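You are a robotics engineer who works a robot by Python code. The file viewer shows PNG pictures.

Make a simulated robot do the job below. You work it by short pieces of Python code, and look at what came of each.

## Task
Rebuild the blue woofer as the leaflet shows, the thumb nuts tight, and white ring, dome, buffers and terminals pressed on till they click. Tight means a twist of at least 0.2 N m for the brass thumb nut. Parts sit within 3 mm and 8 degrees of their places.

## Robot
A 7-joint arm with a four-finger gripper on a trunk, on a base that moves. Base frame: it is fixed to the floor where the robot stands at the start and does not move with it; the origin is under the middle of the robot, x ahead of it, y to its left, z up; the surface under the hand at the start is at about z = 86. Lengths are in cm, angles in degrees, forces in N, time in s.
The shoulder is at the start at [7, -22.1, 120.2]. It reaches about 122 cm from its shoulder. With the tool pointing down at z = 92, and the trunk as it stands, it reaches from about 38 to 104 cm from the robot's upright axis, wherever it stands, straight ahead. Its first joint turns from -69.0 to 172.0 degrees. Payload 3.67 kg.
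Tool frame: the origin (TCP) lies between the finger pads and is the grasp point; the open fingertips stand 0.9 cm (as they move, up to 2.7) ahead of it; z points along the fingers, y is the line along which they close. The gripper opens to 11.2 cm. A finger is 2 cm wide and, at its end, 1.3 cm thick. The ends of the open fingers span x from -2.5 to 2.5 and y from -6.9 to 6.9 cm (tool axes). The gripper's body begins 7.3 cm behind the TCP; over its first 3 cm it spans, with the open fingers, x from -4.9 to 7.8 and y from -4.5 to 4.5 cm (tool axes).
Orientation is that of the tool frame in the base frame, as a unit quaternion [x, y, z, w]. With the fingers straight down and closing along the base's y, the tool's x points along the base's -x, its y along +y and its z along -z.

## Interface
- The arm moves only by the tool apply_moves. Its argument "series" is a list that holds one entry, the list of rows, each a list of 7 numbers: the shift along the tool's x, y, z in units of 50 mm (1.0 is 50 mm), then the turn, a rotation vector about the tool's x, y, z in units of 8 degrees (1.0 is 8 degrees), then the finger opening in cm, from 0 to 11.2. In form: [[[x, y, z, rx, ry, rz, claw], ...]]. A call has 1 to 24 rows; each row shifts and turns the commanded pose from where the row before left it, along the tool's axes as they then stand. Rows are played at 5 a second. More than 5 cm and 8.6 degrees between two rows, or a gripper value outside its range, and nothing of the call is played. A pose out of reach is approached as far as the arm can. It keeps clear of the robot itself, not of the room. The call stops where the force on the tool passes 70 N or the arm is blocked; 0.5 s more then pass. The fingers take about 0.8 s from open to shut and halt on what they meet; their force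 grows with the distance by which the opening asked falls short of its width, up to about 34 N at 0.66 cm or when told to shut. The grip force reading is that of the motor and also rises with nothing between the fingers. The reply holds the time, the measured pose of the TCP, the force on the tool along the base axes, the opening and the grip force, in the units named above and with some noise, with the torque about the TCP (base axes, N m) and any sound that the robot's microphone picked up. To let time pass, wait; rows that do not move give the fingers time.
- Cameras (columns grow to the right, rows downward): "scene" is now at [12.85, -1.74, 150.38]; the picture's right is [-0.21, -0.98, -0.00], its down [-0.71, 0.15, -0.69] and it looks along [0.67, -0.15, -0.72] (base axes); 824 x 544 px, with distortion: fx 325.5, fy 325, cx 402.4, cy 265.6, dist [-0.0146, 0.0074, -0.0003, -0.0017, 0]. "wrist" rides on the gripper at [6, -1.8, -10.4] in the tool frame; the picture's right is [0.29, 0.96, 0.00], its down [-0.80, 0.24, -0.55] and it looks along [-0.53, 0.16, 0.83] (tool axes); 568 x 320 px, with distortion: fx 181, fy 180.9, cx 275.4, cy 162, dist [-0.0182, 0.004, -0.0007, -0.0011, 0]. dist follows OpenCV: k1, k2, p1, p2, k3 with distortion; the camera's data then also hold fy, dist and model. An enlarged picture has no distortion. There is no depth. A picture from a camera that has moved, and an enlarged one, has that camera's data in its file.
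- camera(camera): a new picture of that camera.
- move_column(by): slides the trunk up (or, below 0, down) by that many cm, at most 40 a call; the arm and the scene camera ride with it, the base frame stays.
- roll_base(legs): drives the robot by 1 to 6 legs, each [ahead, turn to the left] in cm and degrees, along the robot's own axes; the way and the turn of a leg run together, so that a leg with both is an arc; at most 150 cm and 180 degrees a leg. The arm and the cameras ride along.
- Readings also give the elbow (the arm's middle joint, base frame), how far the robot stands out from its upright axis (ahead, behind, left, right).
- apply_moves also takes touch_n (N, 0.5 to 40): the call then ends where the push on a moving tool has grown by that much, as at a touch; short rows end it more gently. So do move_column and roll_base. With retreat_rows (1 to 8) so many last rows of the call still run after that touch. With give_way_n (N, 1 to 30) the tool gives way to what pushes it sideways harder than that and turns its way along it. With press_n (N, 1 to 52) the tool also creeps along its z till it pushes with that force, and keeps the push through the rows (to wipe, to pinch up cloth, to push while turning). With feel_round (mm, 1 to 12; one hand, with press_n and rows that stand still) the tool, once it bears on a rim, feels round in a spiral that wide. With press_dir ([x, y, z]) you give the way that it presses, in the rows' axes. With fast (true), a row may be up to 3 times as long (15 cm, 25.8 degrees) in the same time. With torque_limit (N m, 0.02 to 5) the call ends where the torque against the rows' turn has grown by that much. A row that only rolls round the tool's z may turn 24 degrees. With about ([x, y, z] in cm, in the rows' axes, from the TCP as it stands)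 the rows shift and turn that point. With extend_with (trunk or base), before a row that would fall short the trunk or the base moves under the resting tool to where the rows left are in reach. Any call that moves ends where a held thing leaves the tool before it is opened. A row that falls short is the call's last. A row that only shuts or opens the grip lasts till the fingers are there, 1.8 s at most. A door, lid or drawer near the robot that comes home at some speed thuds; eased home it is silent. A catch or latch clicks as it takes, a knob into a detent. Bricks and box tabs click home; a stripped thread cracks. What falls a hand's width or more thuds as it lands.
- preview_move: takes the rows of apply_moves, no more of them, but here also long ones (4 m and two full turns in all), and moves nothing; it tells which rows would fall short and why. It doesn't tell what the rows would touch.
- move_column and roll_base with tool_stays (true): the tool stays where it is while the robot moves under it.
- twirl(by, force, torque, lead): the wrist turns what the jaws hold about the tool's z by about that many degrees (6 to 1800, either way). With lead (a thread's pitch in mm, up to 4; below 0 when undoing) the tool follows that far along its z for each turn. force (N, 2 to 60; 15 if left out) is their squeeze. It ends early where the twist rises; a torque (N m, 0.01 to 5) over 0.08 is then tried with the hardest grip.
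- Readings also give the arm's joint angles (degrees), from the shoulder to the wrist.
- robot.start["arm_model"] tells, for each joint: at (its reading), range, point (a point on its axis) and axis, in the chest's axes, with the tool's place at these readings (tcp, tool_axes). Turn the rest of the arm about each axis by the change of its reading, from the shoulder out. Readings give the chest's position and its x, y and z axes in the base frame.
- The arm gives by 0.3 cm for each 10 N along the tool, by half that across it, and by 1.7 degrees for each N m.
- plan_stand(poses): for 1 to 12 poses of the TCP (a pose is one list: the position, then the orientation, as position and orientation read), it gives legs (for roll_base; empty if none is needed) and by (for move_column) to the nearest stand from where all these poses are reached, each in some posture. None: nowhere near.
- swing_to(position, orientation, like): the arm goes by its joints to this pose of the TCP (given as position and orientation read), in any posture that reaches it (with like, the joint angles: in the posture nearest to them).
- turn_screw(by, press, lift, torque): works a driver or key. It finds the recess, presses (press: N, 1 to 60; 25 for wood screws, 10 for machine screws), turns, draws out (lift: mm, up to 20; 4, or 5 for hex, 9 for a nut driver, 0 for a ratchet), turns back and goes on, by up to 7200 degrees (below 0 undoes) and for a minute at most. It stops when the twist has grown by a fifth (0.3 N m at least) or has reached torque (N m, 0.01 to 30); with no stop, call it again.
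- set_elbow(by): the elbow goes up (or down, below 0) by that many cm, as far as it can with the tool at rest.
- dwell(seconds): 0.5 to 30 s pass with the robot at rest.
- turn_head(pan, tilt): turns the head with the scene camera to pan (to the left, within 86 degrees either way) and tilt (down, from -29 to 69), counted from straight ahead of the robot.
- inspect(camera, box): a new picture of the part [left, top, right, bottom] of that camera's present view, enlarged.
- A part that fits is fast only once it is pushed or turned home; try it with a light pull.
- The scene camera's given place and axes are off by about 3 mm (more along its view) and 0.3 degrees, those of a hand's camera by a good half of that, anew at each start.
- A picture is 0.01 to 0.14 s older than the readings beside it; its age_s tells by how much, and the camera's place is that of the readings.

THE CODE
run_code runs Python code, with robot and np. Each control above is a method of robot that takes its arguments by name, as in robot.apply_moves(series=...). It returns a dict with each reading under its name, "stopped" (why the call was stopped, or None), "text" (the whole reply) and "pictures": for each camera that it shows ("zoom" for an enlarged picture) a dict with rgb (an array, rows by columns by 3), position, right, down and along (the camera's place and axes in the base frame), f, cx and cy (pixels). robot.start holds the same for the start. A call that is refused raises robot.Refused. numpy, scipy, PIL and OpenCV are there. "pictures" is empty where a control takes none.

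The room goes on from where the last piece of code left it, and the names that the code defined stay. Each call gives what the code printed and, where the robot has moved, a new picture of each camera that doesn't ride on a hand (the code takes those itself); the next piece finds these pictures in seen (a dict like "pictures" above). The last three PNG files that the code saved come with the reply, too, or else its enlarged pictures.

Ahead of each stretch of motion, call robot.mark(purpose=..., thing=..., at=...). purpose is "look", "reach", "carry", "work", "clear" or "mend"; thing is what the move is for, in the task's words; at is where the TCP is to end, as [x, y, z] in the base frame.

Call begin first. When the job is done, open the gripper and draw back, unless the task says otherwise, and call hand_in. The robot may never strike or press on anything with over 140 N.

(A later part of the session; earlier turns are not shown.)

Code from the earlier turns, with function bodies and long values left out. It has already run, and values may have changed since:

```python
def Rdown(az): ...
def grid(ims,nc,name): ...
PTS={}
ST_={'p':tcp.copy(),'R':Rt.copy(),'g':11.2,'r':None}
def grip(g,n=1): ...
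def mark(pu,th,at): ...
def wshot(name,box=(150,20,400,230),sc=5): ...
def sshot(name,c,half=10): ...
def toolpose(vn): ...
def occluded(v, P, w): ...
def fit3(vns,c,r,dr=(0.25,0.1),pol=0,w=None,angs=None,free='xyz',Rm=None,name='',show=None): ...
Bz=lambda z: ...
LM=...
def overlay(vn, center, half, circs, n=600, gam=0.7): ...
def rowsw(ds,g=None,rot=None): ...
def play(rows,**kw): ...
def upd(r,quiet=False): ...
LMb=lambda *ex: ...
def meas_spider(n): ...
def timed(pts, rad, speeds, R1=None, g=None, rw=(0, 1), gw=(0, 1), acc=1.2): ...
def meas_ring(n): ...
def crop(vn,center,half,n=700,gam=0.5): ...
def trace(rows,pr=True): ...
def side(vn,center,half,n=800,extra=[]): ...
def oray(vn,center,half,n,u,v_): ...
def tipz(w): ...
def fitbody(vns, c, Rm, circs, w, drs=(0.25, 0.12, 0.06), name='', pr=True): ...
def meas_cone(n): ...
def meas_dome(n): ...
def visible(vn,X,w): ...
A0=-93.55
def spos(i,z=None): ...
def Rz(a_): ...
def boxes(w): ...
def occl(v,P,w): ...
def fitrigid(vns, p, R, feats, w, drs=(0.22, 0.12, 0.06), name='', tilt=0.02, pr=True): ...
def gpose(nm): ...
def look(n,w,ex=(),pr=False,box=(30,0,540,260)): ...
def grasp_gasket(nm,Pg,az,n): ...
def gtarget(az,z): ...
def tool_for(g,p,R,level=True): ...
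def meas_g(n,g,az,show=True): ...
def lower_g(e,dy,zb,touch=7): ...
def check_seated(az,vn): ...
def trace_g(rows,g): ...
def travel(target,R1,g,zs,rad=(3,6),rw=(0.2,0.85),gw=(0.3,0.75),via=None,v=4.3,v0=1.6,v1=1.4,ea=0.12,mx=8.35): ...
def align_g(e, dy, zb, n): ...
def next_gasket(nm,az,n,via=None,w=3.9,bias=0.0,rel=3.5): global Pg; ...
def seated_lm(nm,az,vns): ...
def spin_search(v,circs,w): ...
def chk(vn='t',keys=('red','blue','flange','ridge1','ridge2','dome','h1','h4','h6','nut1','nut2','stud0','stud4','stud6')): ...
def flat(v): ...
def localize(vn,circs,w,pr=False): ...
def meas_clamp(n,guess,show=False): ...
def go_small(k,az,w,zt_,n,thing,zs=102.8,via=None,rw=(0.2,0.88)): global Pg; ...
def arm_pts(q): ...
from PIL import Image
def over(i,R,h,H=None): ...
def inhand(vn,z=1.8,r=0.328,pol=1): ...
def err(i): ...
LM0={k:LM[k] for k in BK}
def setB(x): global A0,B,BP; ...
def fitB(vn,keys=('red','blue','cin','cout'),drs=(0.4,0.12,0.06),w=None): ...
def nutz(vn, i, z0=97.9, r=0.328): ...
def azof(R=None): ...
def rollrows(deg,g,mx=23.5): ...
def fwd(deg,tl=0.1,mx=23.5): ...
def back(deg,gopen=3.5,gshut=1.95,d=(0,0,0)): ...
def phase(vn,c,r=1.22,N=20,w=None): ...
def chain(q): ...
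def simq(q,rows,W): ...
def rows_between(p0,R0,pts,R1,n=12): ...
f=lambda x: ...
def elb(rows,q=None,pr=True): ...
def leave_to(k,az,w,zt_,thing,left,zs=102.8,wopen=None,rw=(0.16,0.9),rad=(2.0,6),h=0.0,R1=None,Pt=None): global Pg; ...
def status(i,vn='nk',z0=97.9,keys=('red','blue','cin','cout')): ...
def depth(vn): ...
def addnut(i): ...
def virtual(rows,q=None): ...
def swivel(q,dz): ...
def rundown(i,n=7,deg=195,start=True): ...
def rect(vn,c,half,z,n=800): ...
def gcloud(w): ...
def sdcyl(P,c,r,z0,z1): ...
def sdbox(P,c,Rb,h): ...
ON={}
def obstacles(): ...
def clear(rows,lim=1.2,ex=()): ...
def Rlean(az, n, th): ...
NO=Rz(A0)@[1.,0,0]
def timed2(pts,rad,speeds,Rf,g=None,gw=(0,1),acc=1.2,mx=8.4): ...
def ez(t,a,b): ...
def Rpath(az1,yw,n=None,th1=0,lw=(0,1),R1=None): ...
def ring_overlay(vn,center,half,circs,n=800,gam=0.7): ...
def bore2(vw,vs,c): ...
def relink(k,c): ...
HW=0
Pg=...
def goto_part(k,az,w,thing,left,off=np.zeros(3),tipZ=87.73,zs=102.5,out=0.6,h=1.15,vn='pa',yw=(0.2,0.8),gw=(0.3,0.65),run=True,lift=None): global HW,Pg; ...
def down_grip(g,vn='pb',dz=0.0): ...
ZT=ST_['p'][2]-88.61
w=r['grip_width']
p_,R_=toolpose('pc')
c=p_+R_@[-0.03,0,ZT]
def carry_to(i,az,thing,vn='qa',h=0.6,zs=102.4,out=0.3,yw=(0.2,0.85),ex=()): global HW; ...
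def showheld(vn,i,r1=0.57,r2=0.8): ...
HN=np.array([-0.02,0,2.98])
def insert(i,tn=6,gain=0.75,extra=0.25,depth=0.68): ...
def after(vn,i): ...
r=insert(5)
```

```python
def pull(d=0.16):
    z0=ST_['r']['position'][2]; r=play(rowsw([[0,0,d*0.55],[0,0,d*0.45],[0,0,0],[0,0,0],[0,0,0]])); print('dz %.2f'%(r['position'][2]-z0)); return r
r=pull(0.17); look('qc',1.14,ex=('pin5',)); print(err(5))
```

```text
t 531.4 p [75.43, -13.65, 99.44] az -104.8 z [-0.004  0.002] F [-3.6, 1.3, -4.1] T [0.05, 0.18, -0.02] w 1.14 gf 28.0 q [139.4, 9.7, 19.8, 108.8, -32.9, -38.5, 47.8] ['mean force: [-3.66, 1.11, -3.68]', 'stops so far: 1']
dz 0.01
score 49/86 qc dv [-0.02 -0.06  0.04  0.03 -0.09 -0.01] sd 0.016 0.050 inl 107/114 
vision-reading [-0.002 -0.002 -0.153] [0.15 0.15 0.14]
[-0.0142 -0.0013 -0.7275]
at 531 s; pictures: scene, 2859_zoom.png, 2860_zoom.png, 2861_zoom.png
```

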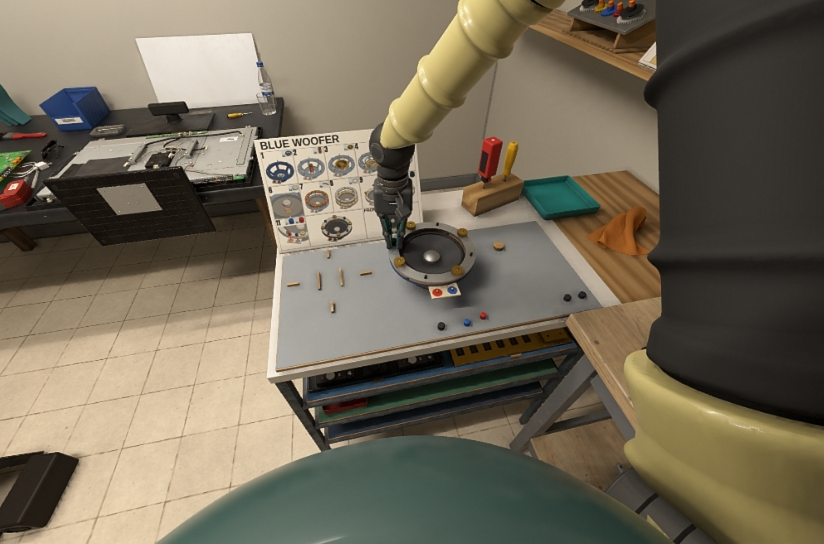

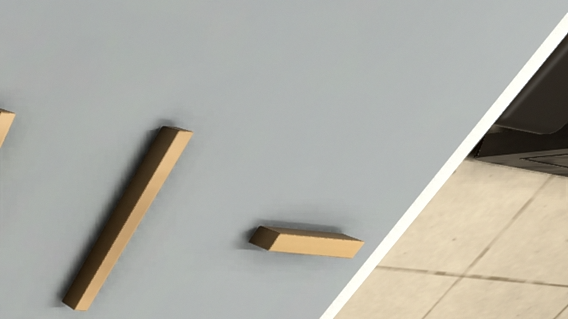

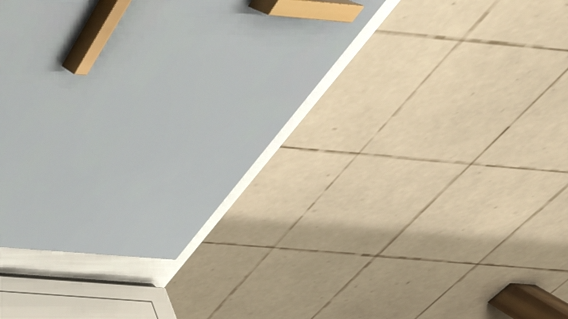

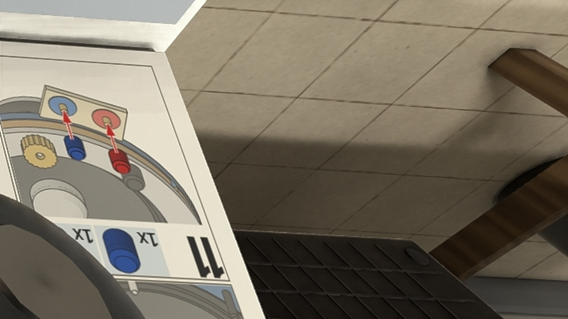

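```python
def addbuf(i):
    ON[i]=1; LM.pop('pin%d'%i,None); k='b%d'%i; LM0[k]=(None,0.57,0); relink(k,spos(i,97.69))
def release(w,thing,vn='ra'):
    mark('clear',thing,ST_['p']+[0,0,3]); r=grip(w); look(vn,r['grip_width']); return r
addbuf(5); r=release(2.2,'buffer')
c,_,_=fit3(['ra'],spos(5,97.69),0.57,(0.15,0.06),0,r['grip_width'],None,'xy',name='seated'+str(spos(5).round(3)))
Image.fromarray(overlay('ra',c,2.5,[(c,0.57),(spos(5,96.41),0.75)],600,0.55)).save('b.png')
r=goto_part('buf2',A0,2.2,'buffer','buffer',off=0.15*NO,out=0.7,h=1.2)
Image.fromarray(overlay('pa',LM['buf2'][0]+[0,0,1.5],6,[LM['buf2'][:2],LM['tblue'][:2]],800,0.6)).save('a.png')
```

```text
t 532.4 p [75.47, -13.69, 99.43] az -104.8 z [-0.004  0.002] F [-0.4, -1.3, -0.6] T [-0.01, 0.0, -0.01] w 2.16 gf 0.1 q [139.5, 9.8, 19.8, 108.8, -32.8, -38.5, 47.7] ['mean force: [-0.74, 0.04, 0.14]', 'stops so far: 1']
score 50/106 ra dv [-0.05 -0.08 -0.1  -0.08 -0.13 -0.11] sd 0.012 0.045 inl 128/137 
vision-reading [ 0.037 -0.033  0.044] [0.12 0.07 0.  ]
seated[ 75.435 -13.631  97.09 ] [ 75.404 -13.603  97.69 ] r 0.570  n [72] inl 0.62
rows 13 clearances {'ring': (0.65, 0), 'post5': (0.35, 0), 'plate': (0.44, 12), 'buf2': (0.48, 12)}
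elbow max x [ 95. -53. 164.] end [ 88. -45. 160.] q [144.   5.   8. 136. -46. -12.  50.] J2 min 5
J4 max 137
t 535.5 p [80.91, -33.88, 91.73] az -95.3 z [ 0.006 -0.   ] F [-0.9, 0.8, 0.6] T [0.01, -0.04, 0.0] w 2.16 gf 0.0 q [144.4, 4.8, 7.8, 136.1, -44.2, -12.7, 49.2] ['stops so far: 1']
[87.59, -44.99, 160.27]
score 19/67 pa dv [ 0.01  0.02  0.11 -0.01 -0.06 -0.04] sd 0.025 0.096 inl 63/63 
vision-reading [0.001 0.177 0.165] [-0.28 -0.36 -0.19]
off [0.001 0.238 1.44 ]
at 535 s; pictures: scene, b.png, a.png
```

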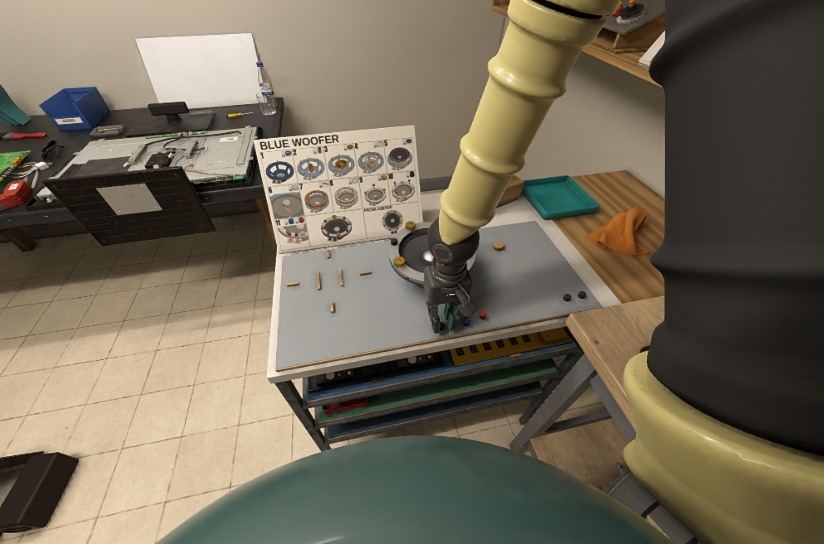

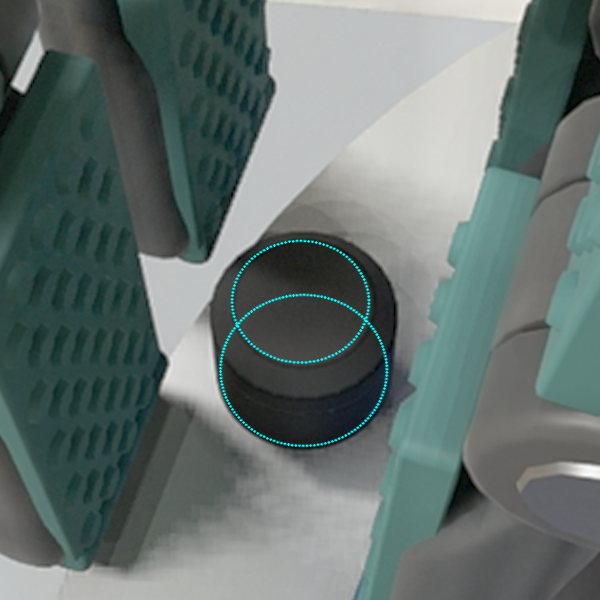

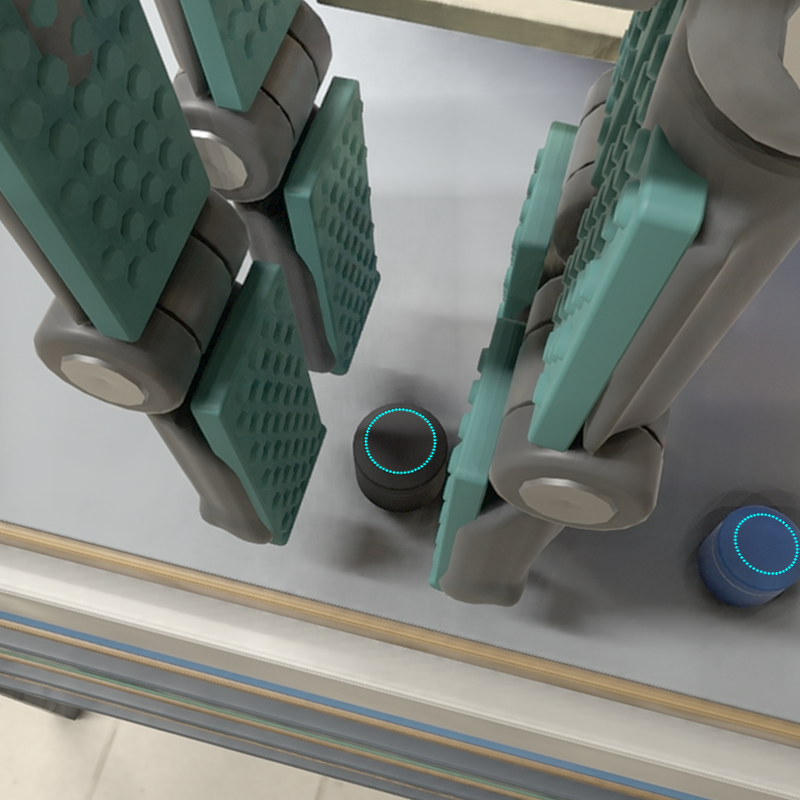

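```python
d=Pg-ST_['p']; d[:2]*=0.9
r=play(rowsw([[d[0]*0.7,d[1]*0.7,d[2]*0.3],[d[0]*0.3,d[1]*0.3,d[2]*0.33],[0,0,d[2]*0.25],[0,0,d[2]*0.12]]),touch_n=6)
look('pb',r['grip_width']); print('off',(ST_['p']-Pg).round(3)); ZT=0.7*(ST_['p'][2]-88.61)+0.3*(r['position'][2]-88.61); print('ZT',ZT)
assert not r['stopped'] and np.linalg.norm((ST_['p']-Pg)[:2])<0.25
r=grip(0.58); w=r['grip_width']; LM.pop('buf2')
wshot('pc',(200,60,350,200),5); p_,R_=toolpose('pc'); c=p_+R_@[-0.03,0,ZT]
Image.fromarray(overlay('pc',c,2.2,[(c,0.57),(c-[0,0,0.2],0.8)],600,0.55)).save('a.png')
```

```text
t 536.6 p [80.82, -34.38, 90.18] az -95.3 z [ 0.006 -0.   ] F [-0.4, 0.4, -0.5] T [-0.01, 0.02, 0.0] w 2.16 gf 0.1 q [142.8, 3.0, 6.7, 136.4, -44.4, -9.7, 49.7] ['stops so far: 1']
score 23/64 pb dv [ 0.06  0.05 -0.12  0.02 -0.04 -0.06] sd 0.024 0.098 inl 53/57 
vision-reading [ 0.084 -0.182  0.013] [-0.09  0.08  0.07]
off [ 0.057 -0.254 -0.016]
ZT 1.6273399741846704
Traceback (most recent call last):
  File "code168", line 4, in <module>
    assert not r['stopped'] and np.linalg.norm((ST_['p']-Pg)[:2])<0.25
           ^^^^^^^^^^^^^^^^^^^^^^^^^^^^^^^^^^^^^^^^^^^^^^^^^^^^^^^^^^^
AssertionError
at 537 s; pictures: scene, 2927_zoom.png, 2928_zoom.png, 2929_zoom.png
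```

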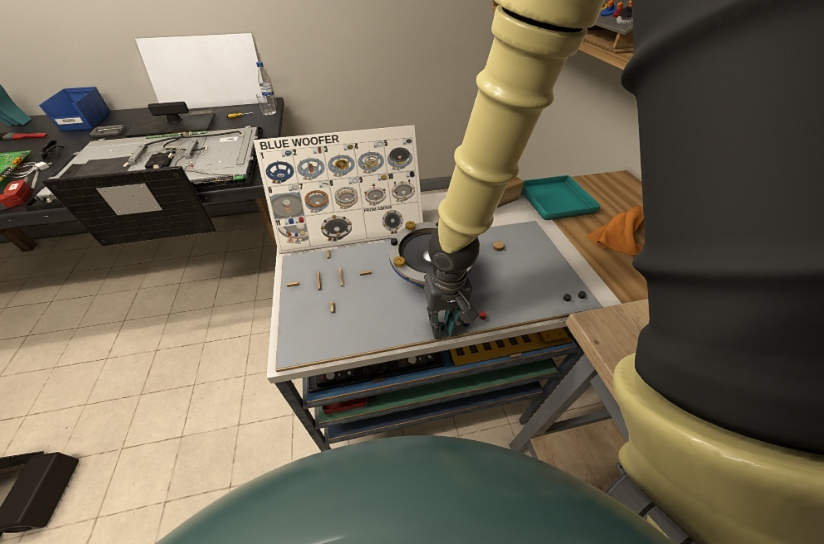

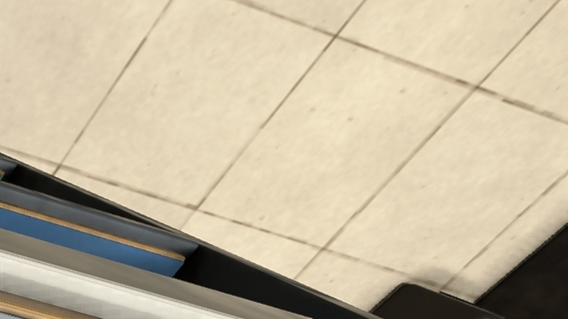

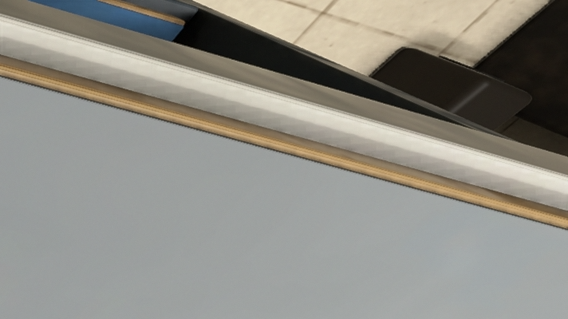

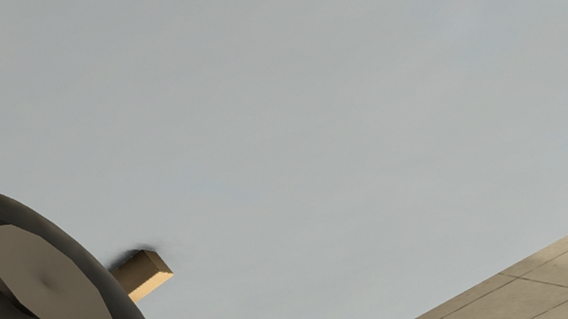

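```python
r=play(rowsw([[-0.02,0.11,0],[-0.01,0.09,0]]))
look('pb',r['grip_width']); o=ST_['p']-LM['buf2'][0]; print('to buffer',o.round(3)); ZT=0.7*o[2]+0.3*(r['position'][2]-88.61); print('ZT',ZT)
assert np.linalg.norm(o[:2])<0.27
r=grip(0.58); w=r['grip_width']; LM.pop('buf2')
wshot('pc',(200,60,350,200),5); p_,R_=toolpose('pc'); c=p_+R_@[-0.03,0,ZT]
Image.fromarray(overlay('pc',c,2.2,[(c,0.57),(c-[0,0,0.2],0.8)],600,0.55)).save('a.png')
```

```text
t 537.3 p [80.92, -34.12, 90.38] az -95.3 z [ 0.006 -0.   ] F [0.3, -0.5, 0.2] T [-0.01, 0.0, -0.01] w 2.16 gf 0.1 q [142.8, 3.2, 6.9, 136.2, -44.3, -10.2, 49.5] ['stops so far: 1']
score 23/67 pb dv [ 0.06  0.04  0.05  0.01 -0.07 -0.1 ] sd 0.023 0.098 inl 60/61 
vision-reading [0.002 0.035 0.051] [ 0.05 -0.07 -0.06]
to buffer [ 0.01  -0.163  1.737]
ZT 1.7472371076463018
t 538.2 p [80.95, -34.28, 90.23] az -95.4 z [ 0.007 -0.005] F [-0.4, 0.9, 0.1] T [0.01, 0.0, 0.02] w 1.15 gf 28.0 q [142.8, 3.2, 6.9, 136.2, -44.3, -10.1, 49.5] ['mean force: [-0.17, -0.05, -0.24]', 'stops so far: 1']
at 538 s; pictures: scene, a.png
```

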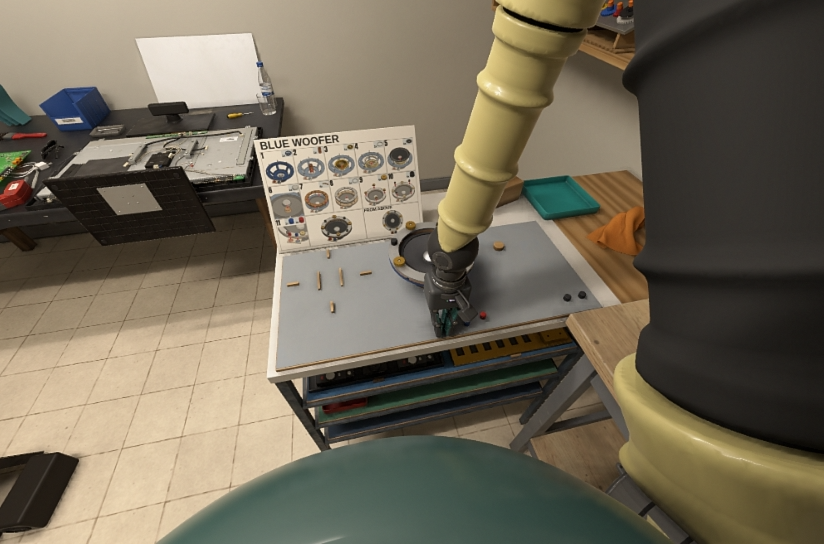

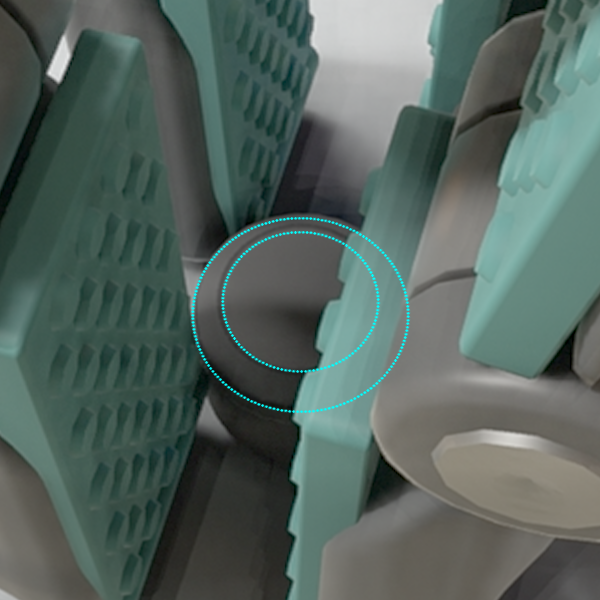

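```python
HN=np.array([-0.02,0,2.96])
r=carry_to(7,-110,'buffer',zs=101.9,out=0.5,yw=(0.5,0.92)); showheld('qa',7)
```

```text
rows 9 clearances {'plate': (0.52, 0), 'tray': (0.71, 0), 'post7': (1.15, 8)}
elbow max x [ 95. -54. 165.] end [ 92. -50. 163.] q [150.  11.  13. 127. -33. -30.  53.] J2 min 4
J4 max 138
t 540.4 p [79.37, -26.26, 100.75] az -110.0 z [ 0.002 -0.003] F [-0.7, 0.4, -0.5] T [0.0, -0.01, 0.01] w 1.15 gf 27.7 q [150.0, 11.0, 14.1, 126.6, -34.1, -30.5, 54.0] ['stops so far: 1']
[92.64, -49.68, 162.94]
score 68/131 qa dv [ 0.02  0.07 -0.08  0.08  0.07 -0.09] sd 0.015 0.048 inl 126/135 [(1.1, 22, -0.006, 1.0), (1.1, 24, -0.005, 1.0), (0.48, 21, 0.015, 0.8), (0.47, 22, 0.004, 1.0), (10.39, 21, 0.004, 0.9), (0.33, 24, 0.002, 1.0)]
vision-reading [-0.019 -0.064  0.004] [-0.22  0.05  0.24]
err [-0.024 -0.102  0.634]
at 540 s; pictures: scene, a.png
```

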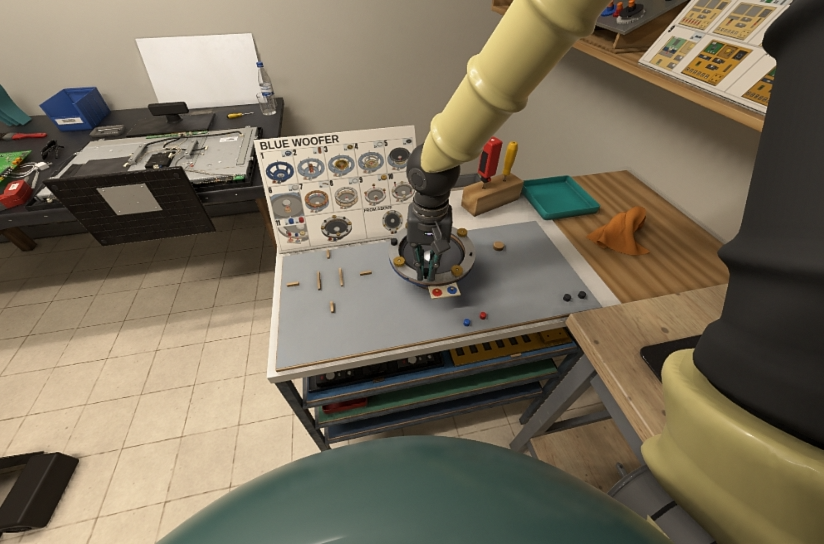

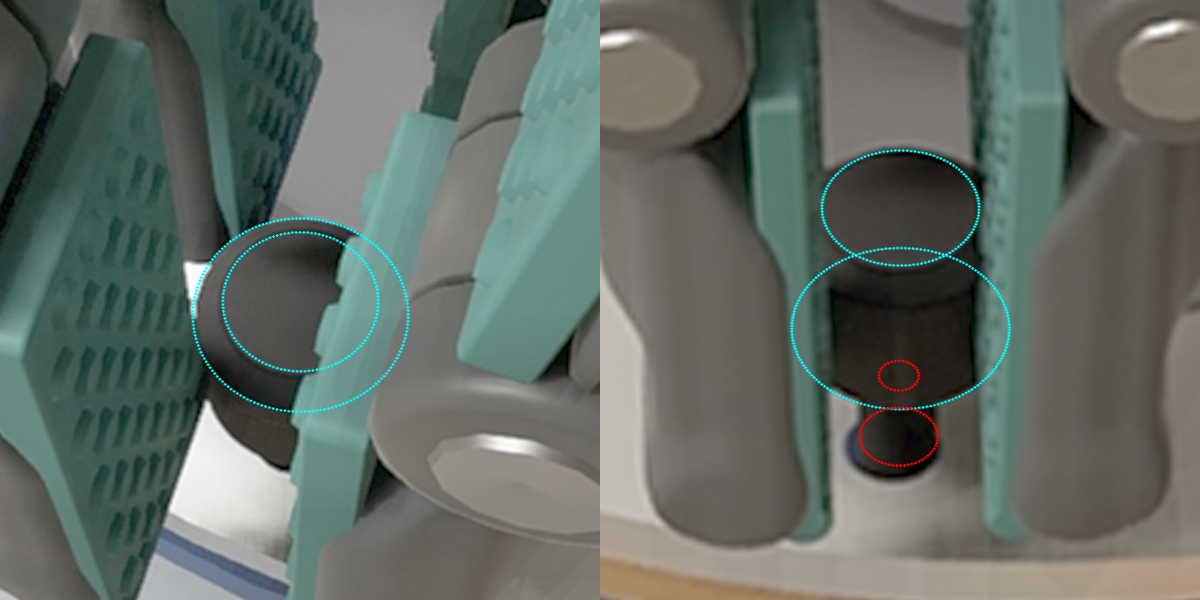

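```python
def snapped(r): return 'snap' in r['text'] or 'click' in r['text']
mark('work','buffer',ST_['p']-[0,0,1.3])
r=insert(7,gain=0.7); after('qb',7)
if snapped(r) and err(7)[2]<-0.58: r=pull(0.17); print(r['text'].count('snap'))
```

```text
t 542.0 p [79.31, -26.23, 100.13] az -110.0 z [ 0.003 -0.005] F [-0.5, -0.8, 0.0] T [-0.01, 0.03, -0.05] w 1.15 gf 27.2 q [149.3, 10.7, 13.9, 126.4, -34.2, -29.8, 54.0] ['stops so far: 1', "stopped in row 5: the force on the tool changed by as much as was asked; the commanded pose now lies on the row's line, as far along as the tool got"]
basket [-0.049 -0.014 -1.511] inl 237/253
score 69/131 qb dv [ 0.08  0.    0.02  0.15 -0.01  0.02] sd 0.014 0.044 inl 122/130 
vision-reading [ 0.03   0.129 -0.146] [-0.03  0.08  0.21]
err [-0.02   0.051 -0.066]
at 542 s; pictures: scene, a.png
```

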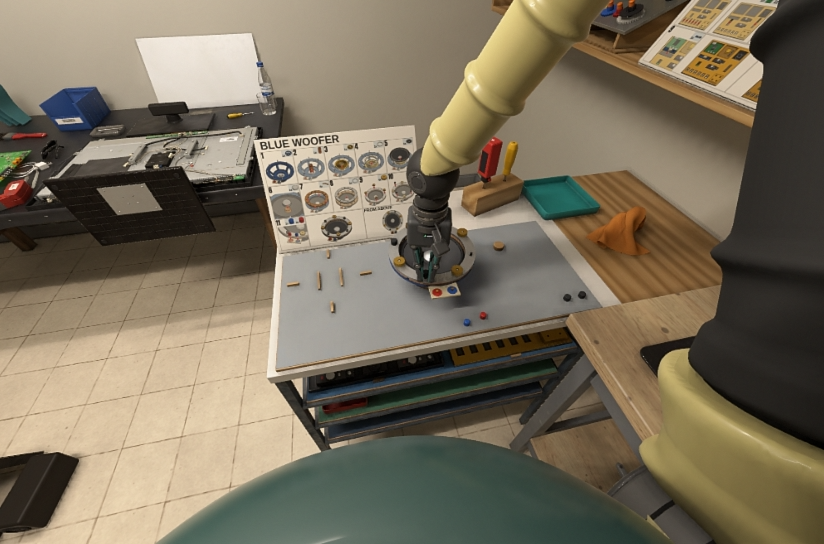

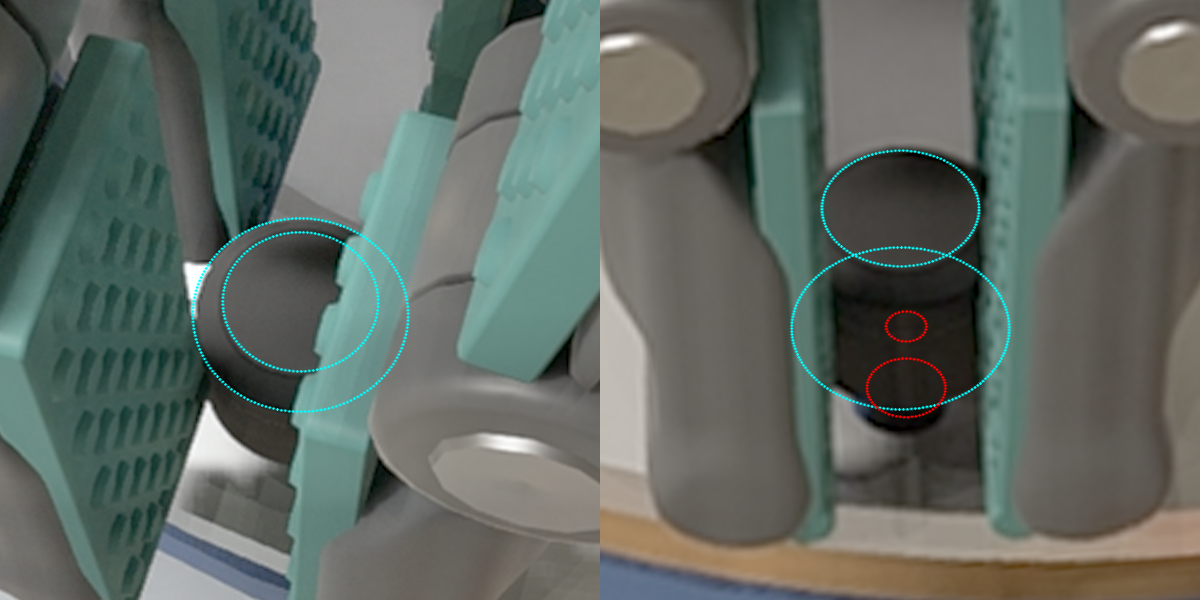

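```python
r=play(rowsw([[0.012,-0.04,-0.05]]+[[0,0,-0.14]]*6),touch_n=8); after('qb',7)
if snapped(r) and err(7)[2]<-0.58: r=pull(0.17)
```

```text
t 543.6 p [79.47, -26.3, 99.43] az -110.0 z [ 0.002 -0.003] F [1.0, -3.7, 7.0] T [-0.18, 0.0, 0.02] w 1.15 gf 27.7 q [148.7, 10.3, 13.6, 126.5, -34.3, -28.9, 54.1] ['heard: snap', 'stops so far: 1']
basket [-0.042 -0.009 -1.522] inl 236/254
score 65/128 qb dv [-0.02  0.08  0.06  0.09 -0.05  0.1 ] sd 0.014 0.045 inl 121/131 
vision-reading [-0.037  0.036  0.207] [ 0.06  0.1  -0.02]
err [-0.02  -0.001 -0.648]
t 544.7 p [79.47, -26.29, 99.43] az -110.0 z [ 0.004 -0.002] F [-1.0, -2.5, 2.9] T [-0.12, -0.01, -0.02] w 1.15 gf 27.7 q [148.8, 10.1, 13.5, 126.6, -34.3, -28.8, 54.2] ['mean force: [0.63, -3.74, 3.76]', 'stops so far: 1']
dz 0.00
at 545 s; pictures: scene, a.png
```

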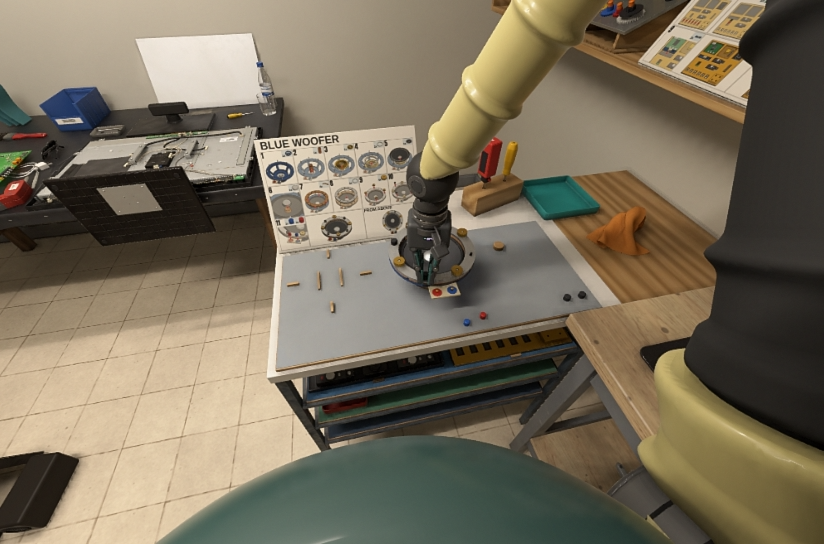

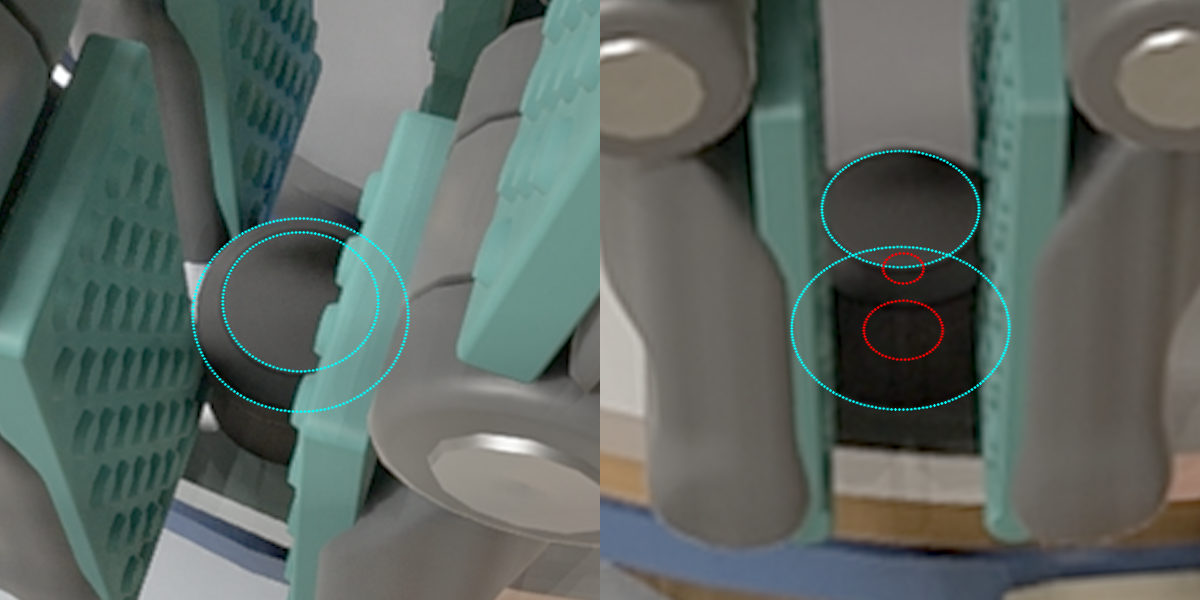

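```python
r=play(rowsw([[0,-0.03,0.18],[0,-0.02,0.15],[0,0,0],[0,0,0],[0,0,0]])); look('qc',1.15,ex=('pin7',)); print(err(7))
```

```text
t 545.8 p [79.48, -26.29, 99.44] az -109.8 z [0. 0.] F [-0.6, -0.4, -5.9] T [-0.04, 0.14, -0.01] w 1.15 gf 26.7 q [148.9, 10.2, 13.5, 126.7, -34.3, -28.6, 54.1] ['mean force: [-1.16, -1.21, -5.34]', 'stops so far: 1']
score 63/131 qc dv [-0.05 -0.02 -0.13  0.12 -0.03 -0.05] sd 0.014 0.047 inl 121/131 
vision-reading [-0.057  0.103 -0.332] [0.06 0.07 0.05]
[-0.0141  0.0037 -0.6484]
at 546 s; pictures: scene, 3066_zoom.png, 3067_zoom.png, 3068_zoom.png
```

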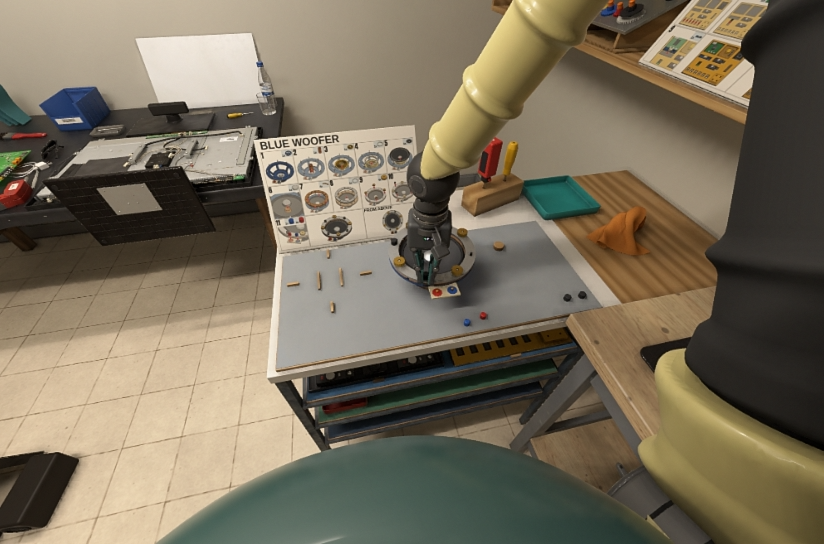

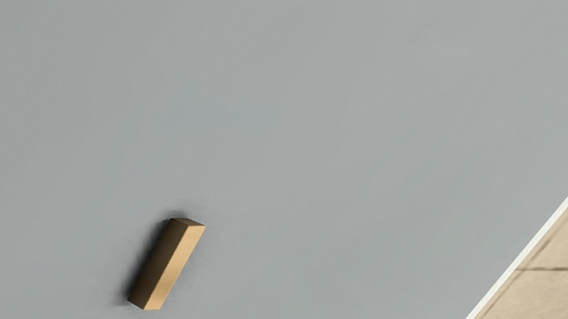

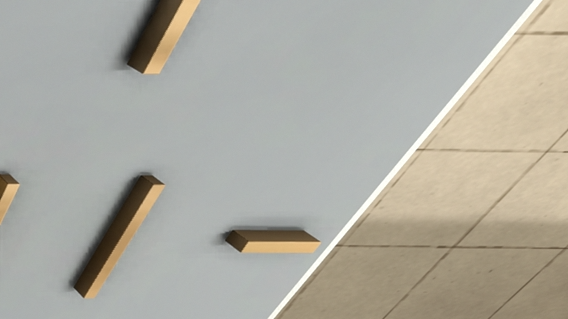

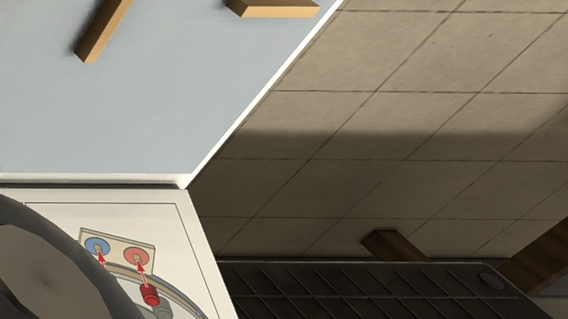

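```python
addbuf(7); r=release(2.2,'buffer')
c,_,_=fit3(['ra'],spos(7,97.69),0.57,(0.15,0.06),0,r['grip_width'],None,'xy',name='seated'+str(spos(7).round(3)))
Image.fromarray(overlay('ra',c,2.5,[(c,0.57),(spos(7,96.41),0.75)],600,0.55)).save('b.png')
sav=dict(ST_)
for az in (-110,-160,-183):
    ST_.update(sav); print('az',az)
    q=virtual(travel([*PTS['buf3'][:2],90.3],Rdown(az),2.2,102.5))
    q=virtual(travel(spos(3,100.7),Rdown(az),2.2,102.5),q)
    q=virtual(travel([*PTS['buf4'][:2],90.3],Rdown(az),2.2,102.5),q)
    q=virtual(travel(spos(1,100.7),Rdown(az),2.2,102.5),q)
    q=virtual(travel([*PTS['tred'][:2],90.3],Rdown(-95),2.2,102.5),q)
ST_.update(sav)
```

```text
t 547.2 p [79.51, -26.27, 99.41] az -109.8 z [0.002 0.001] F [-0.1, 0.4, 1.0] T [0.02, 0.0, -0.03] w 2.15 gf 0.0 q [148.9, 10.1, 13.4, 126.7, -34.3, -28.5, 54.1] ['mean force: [-0.34, -0.77, 0.0]', 'stops so far: 1']
score 72/147 ra dv [-0.1  -0.03 -0.    0.1  -0.12 -0.  ] sd 0.013 0.048 inl 134/149 
vision-reading [-0.011  0.064 -0.057] [ 0.01 -0.16  0.01]
seated[ 79.378 -26.144  97.09 ] [ 79.363 -26.128  97.69 ] r 0.570  n [70] inl 0.56
az -110
elbow max x [115. -58. 155.] end [115. -57. 155.] q [152.  37. -19. 124. -54. -25.  33.] J2 min 10
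elbow max x [115. -58. 155.] end [ 99. -43. 156.] q [139.  18.  13. 103. -33. -43.  41.] J2 min 18
elbow max x [118. -60. 154.] end [118. -60. 154.] q [155.  41. -21. 121. -55. -29.  28.] J2 min 18
elbow max x [118. -61. 154.] end [102. -51. 160.] q [150.  21.   6. 120. -38. -35.  43.] J2 min 21
elbow max x [102. -55. 163.] end [ 97. -46. 159.] q [144.  15.  -3. 135. -53. -13.  43.] J2 min 15
az -160
elbow max x [109. -53. 157.] end [109. -53. 157.] q [149.  28. -23. 125. -32. -18.  63.] J2 min 10
elbow max x [109. -53. 158.] end [ 91. -43. 158.] q [141.   8.   5. 104. -15. -39.  77.] J2 min 8
elbow max x [112. -55. 156.] end [112. -55. 156.] q [150.  31. -25. 122. -34. -21.  61.] J2 min 8
elbow max x [112. -55. 157.] end [ 94. -50. 163.] q [151.  11.  -1. 121. -18. -30.  76.] J2 min 11
elbow max x [ 98. -49. 161.] end [ 97. -46. 159.] q [144.  14.  -3. 136. -53. -12.  43.] J2 min 11
az -183
elbow max x [107. -51. 158.] end [107. -51. 158.] q [148.  25. -25. 125. -21. -16.  76.] J2 min 10
elbow max x [107. -52. 158.] end [ 87. -43. 159.] q [142.   4.   1. 104.  -6. -37.  93.] J2 min 4
elbow max x [110. -53. 157.] end [110. -53. 157.] q [149.  28. -27. 122. -23. -18.  74.] J2 min 4
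elbow max x [109. -54. 157.] end [ 90. -50. 163.] q [151.   7.  -4. 122.  -8. -28.  90.] J2 min 7
elbow max x [ 97. -48. 160.] end [ 96. -46. 159.] q [144.  14.  -3. 136. -53. -11.  43.] J2 min 7
at 547 s; pictures: scene, b.png
```

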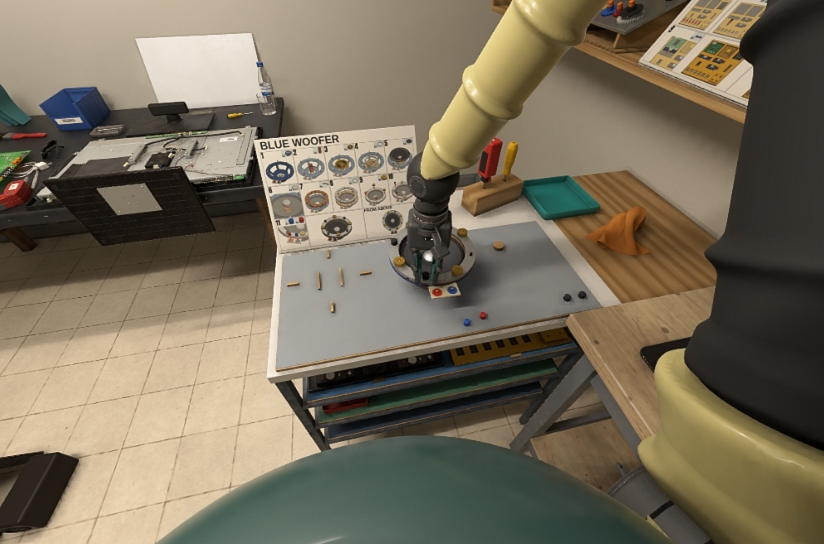

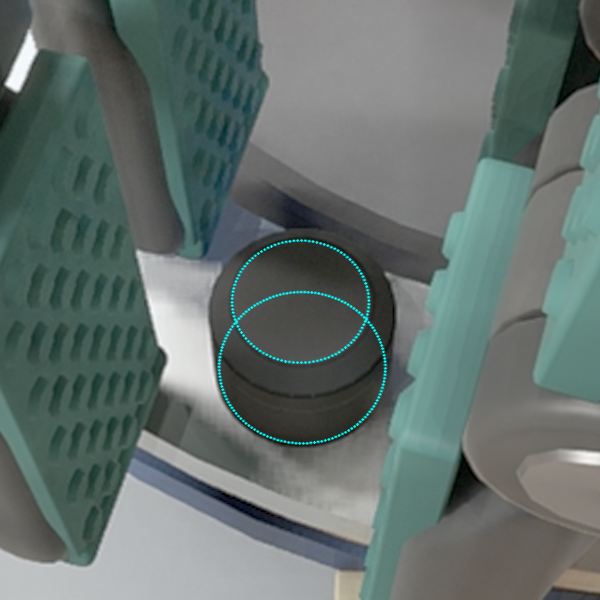

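```python
r=goto_part('buf3',-172,2.3,'buffer','buffer',out=0.0,h=1.2,yw=(0.15,0.8))
Image.fromarray(overlay('pa',LM['buf3'][0],5,[LM['buf3'][:2],LM['buf4'][:2]],700,0.6)).save('b.png')
def finish_pick(k,g=0.58,gain=0.7):
    global ZT
    d=Pg-ST_['p']; d[:2]*=gain
    r=play(rowsw([[d[0]*0.7,d[1]*0.7,d[2]*0.45],[d[0]*0.3,d[1]*0.3,d[2]*0.37],[0,0,d[2]*0.18]]))
    look('pb',r['grip_width']); o=ST_['p']-LM[k][0]; print('to part',o.round(3)); ZT=0.6*o[2]+0.4*(r['position'][2]-88.61); print('ZT',ZT)
    assert np.linalg.norm(o[:2])<0.27
    r=grip(g); LM.pop(k); wshot('pc',(200,60,350,200),5); p_,R_=toolpose('pc'); c=p_+R_@[-0.02,0,ZT]
    Image.fromarray(overlay('pc',c,2.2,[(c,0.57),(c-[0,0,0.2],0.8)],600,0.55)).save('a.png'); return r
assert np.linalg.norm((ST_['p']-Pg)[:2])<0.45
r=finish_pick('buf3')
```

```text
rows 16 clearances {'ring': (0.62, 0), 'post7': (0.38, 0), 'buf3': (0.56, 15), 'buf4': (0.73, 15)}
elbow max x [108. -53. 158.] end [108. -53. 158.] q [150.  26. -24. 125. -27. -18.  70.] J2 min 10
J4 max 130
t 551.0 p [113.07, -34.34, 91.63] az -172.0 z [-0.002 -0.   ] F [0.9, -0.5, -0.7] T [-0.01, -0.01, -0.02] w 2.15 gf 0.1 q [149.0, 26.0, -23.4, 123.9, -25.2, -18.9, 69.3] ['stops so far: 1']
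[107.57, -52.62, 158.08]
score 6/15 pa dv [-0.03 -0.07  0.02  0.02 -0.01 -0.  ] sd 0.087 0.100 inl 14/14 
vision-reading [-0.116  0.099 -0.005] [0.11 0.14 0.  ]
off [-0.161  0.158  1.24 ]
t 551.9 p [113.18, -34.67, 90.39] az -172.0 z [-0.002 -0.   ] F [-0.5, 1.0, 0.5] T [-0.03, -0.03, 0.02] w 2.15 gf 0.0 q [147.7, 26.3, -23.4, 123.9, -25.3, -17.5, 69.2] ['stops so far: 1']
score 9/20 pb dv [ 0.02 -0.03  0.03  0.01  0.    0.  ] sd 0.072 0.100 inl 18/18 
vision-reading [ 0.004 -0.05  -0.023] [-0.03 -0.18 -0.04]
to part [-0.042 -0.056  1.677]
ZT 1.718064961046315
t 552.9 p [113.19, -34.71, 90.43] az -172.0 z [-0.002 -0.   ] F [-0.3, 0.1, 0.1] T [-0.03, 0.01, -0.01] w 1.13 gf 22.4 q [147.8, 26.3, -23.5, 123.9, -25.3, -17.6, 69.1] ['mean force: [-0.23, 0.05, 0.04]', 'stops so far: 1']
at 553 s; pictures: scene, b.png, a.png
```

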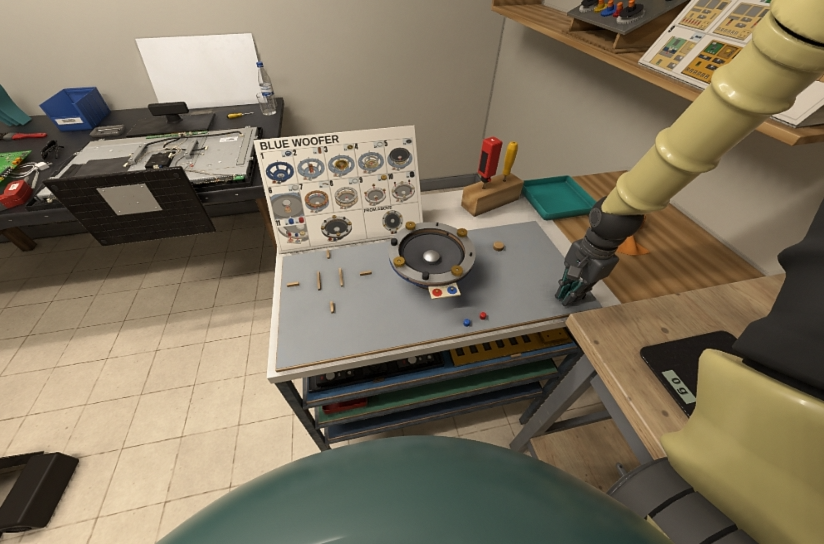

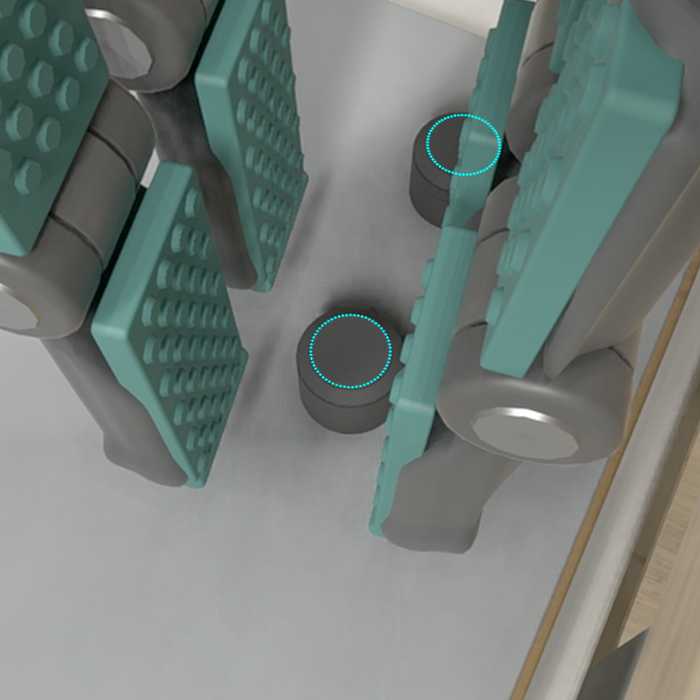

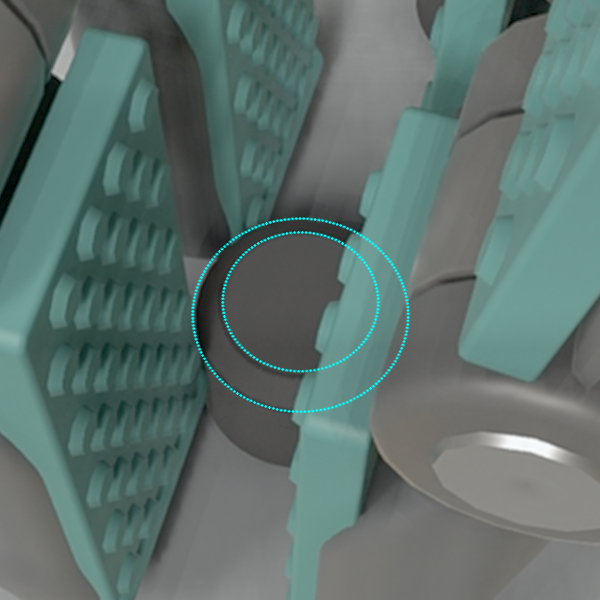

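```python
HN=np.array([-0.015,0,3.02])
r=carry_to(3,-114,'buffer',out=0.0,yw=(0.25,0.9)); showheld('qa',3)
```

```text
rows 16 clearances {'tray': (0.77, 0), 'buf4': (0.67, 0)}
elbow max x [108. -52. 158.] end [ 98. -44. 156.] q [140.  16.  13. 104. -31. -42.  44.] J2 min 16
J4 max 125
t 556.6 p [88.06, -9.68, 100.88] az -114.1 z [-0.002  0.003] F [0.1, 0.7, 0.5] T [0.02, -0.01, 0.01] w 1.13 gf 21.7 q [139.5, 17.0, 12.8, 102.7, -31.8, -43.0, 44.3] ['stops so far: 1']
[98.1, -43.32, 155.95]
score 72/120 qa dv [-0.11 -0.1  -0.03 -0.26 -0.06 -0.04] sd 0.020 0.074 inl 142/150 [(7.98, 46, -0.005, 1.0), (10.39, 34, -0.002, 0.9), (0.33, 24, -0.001, 1.0), (0.33, 24, 0.005, 1.0), (0.57, 22, 0.003, 0.8)]
vision-reading [-0.022  0.01   0.081] [ 0.38  0.01 -0.1 ]
err [0.002 0.035 0.732]
at 557 s; pictures: scene, a.png
```

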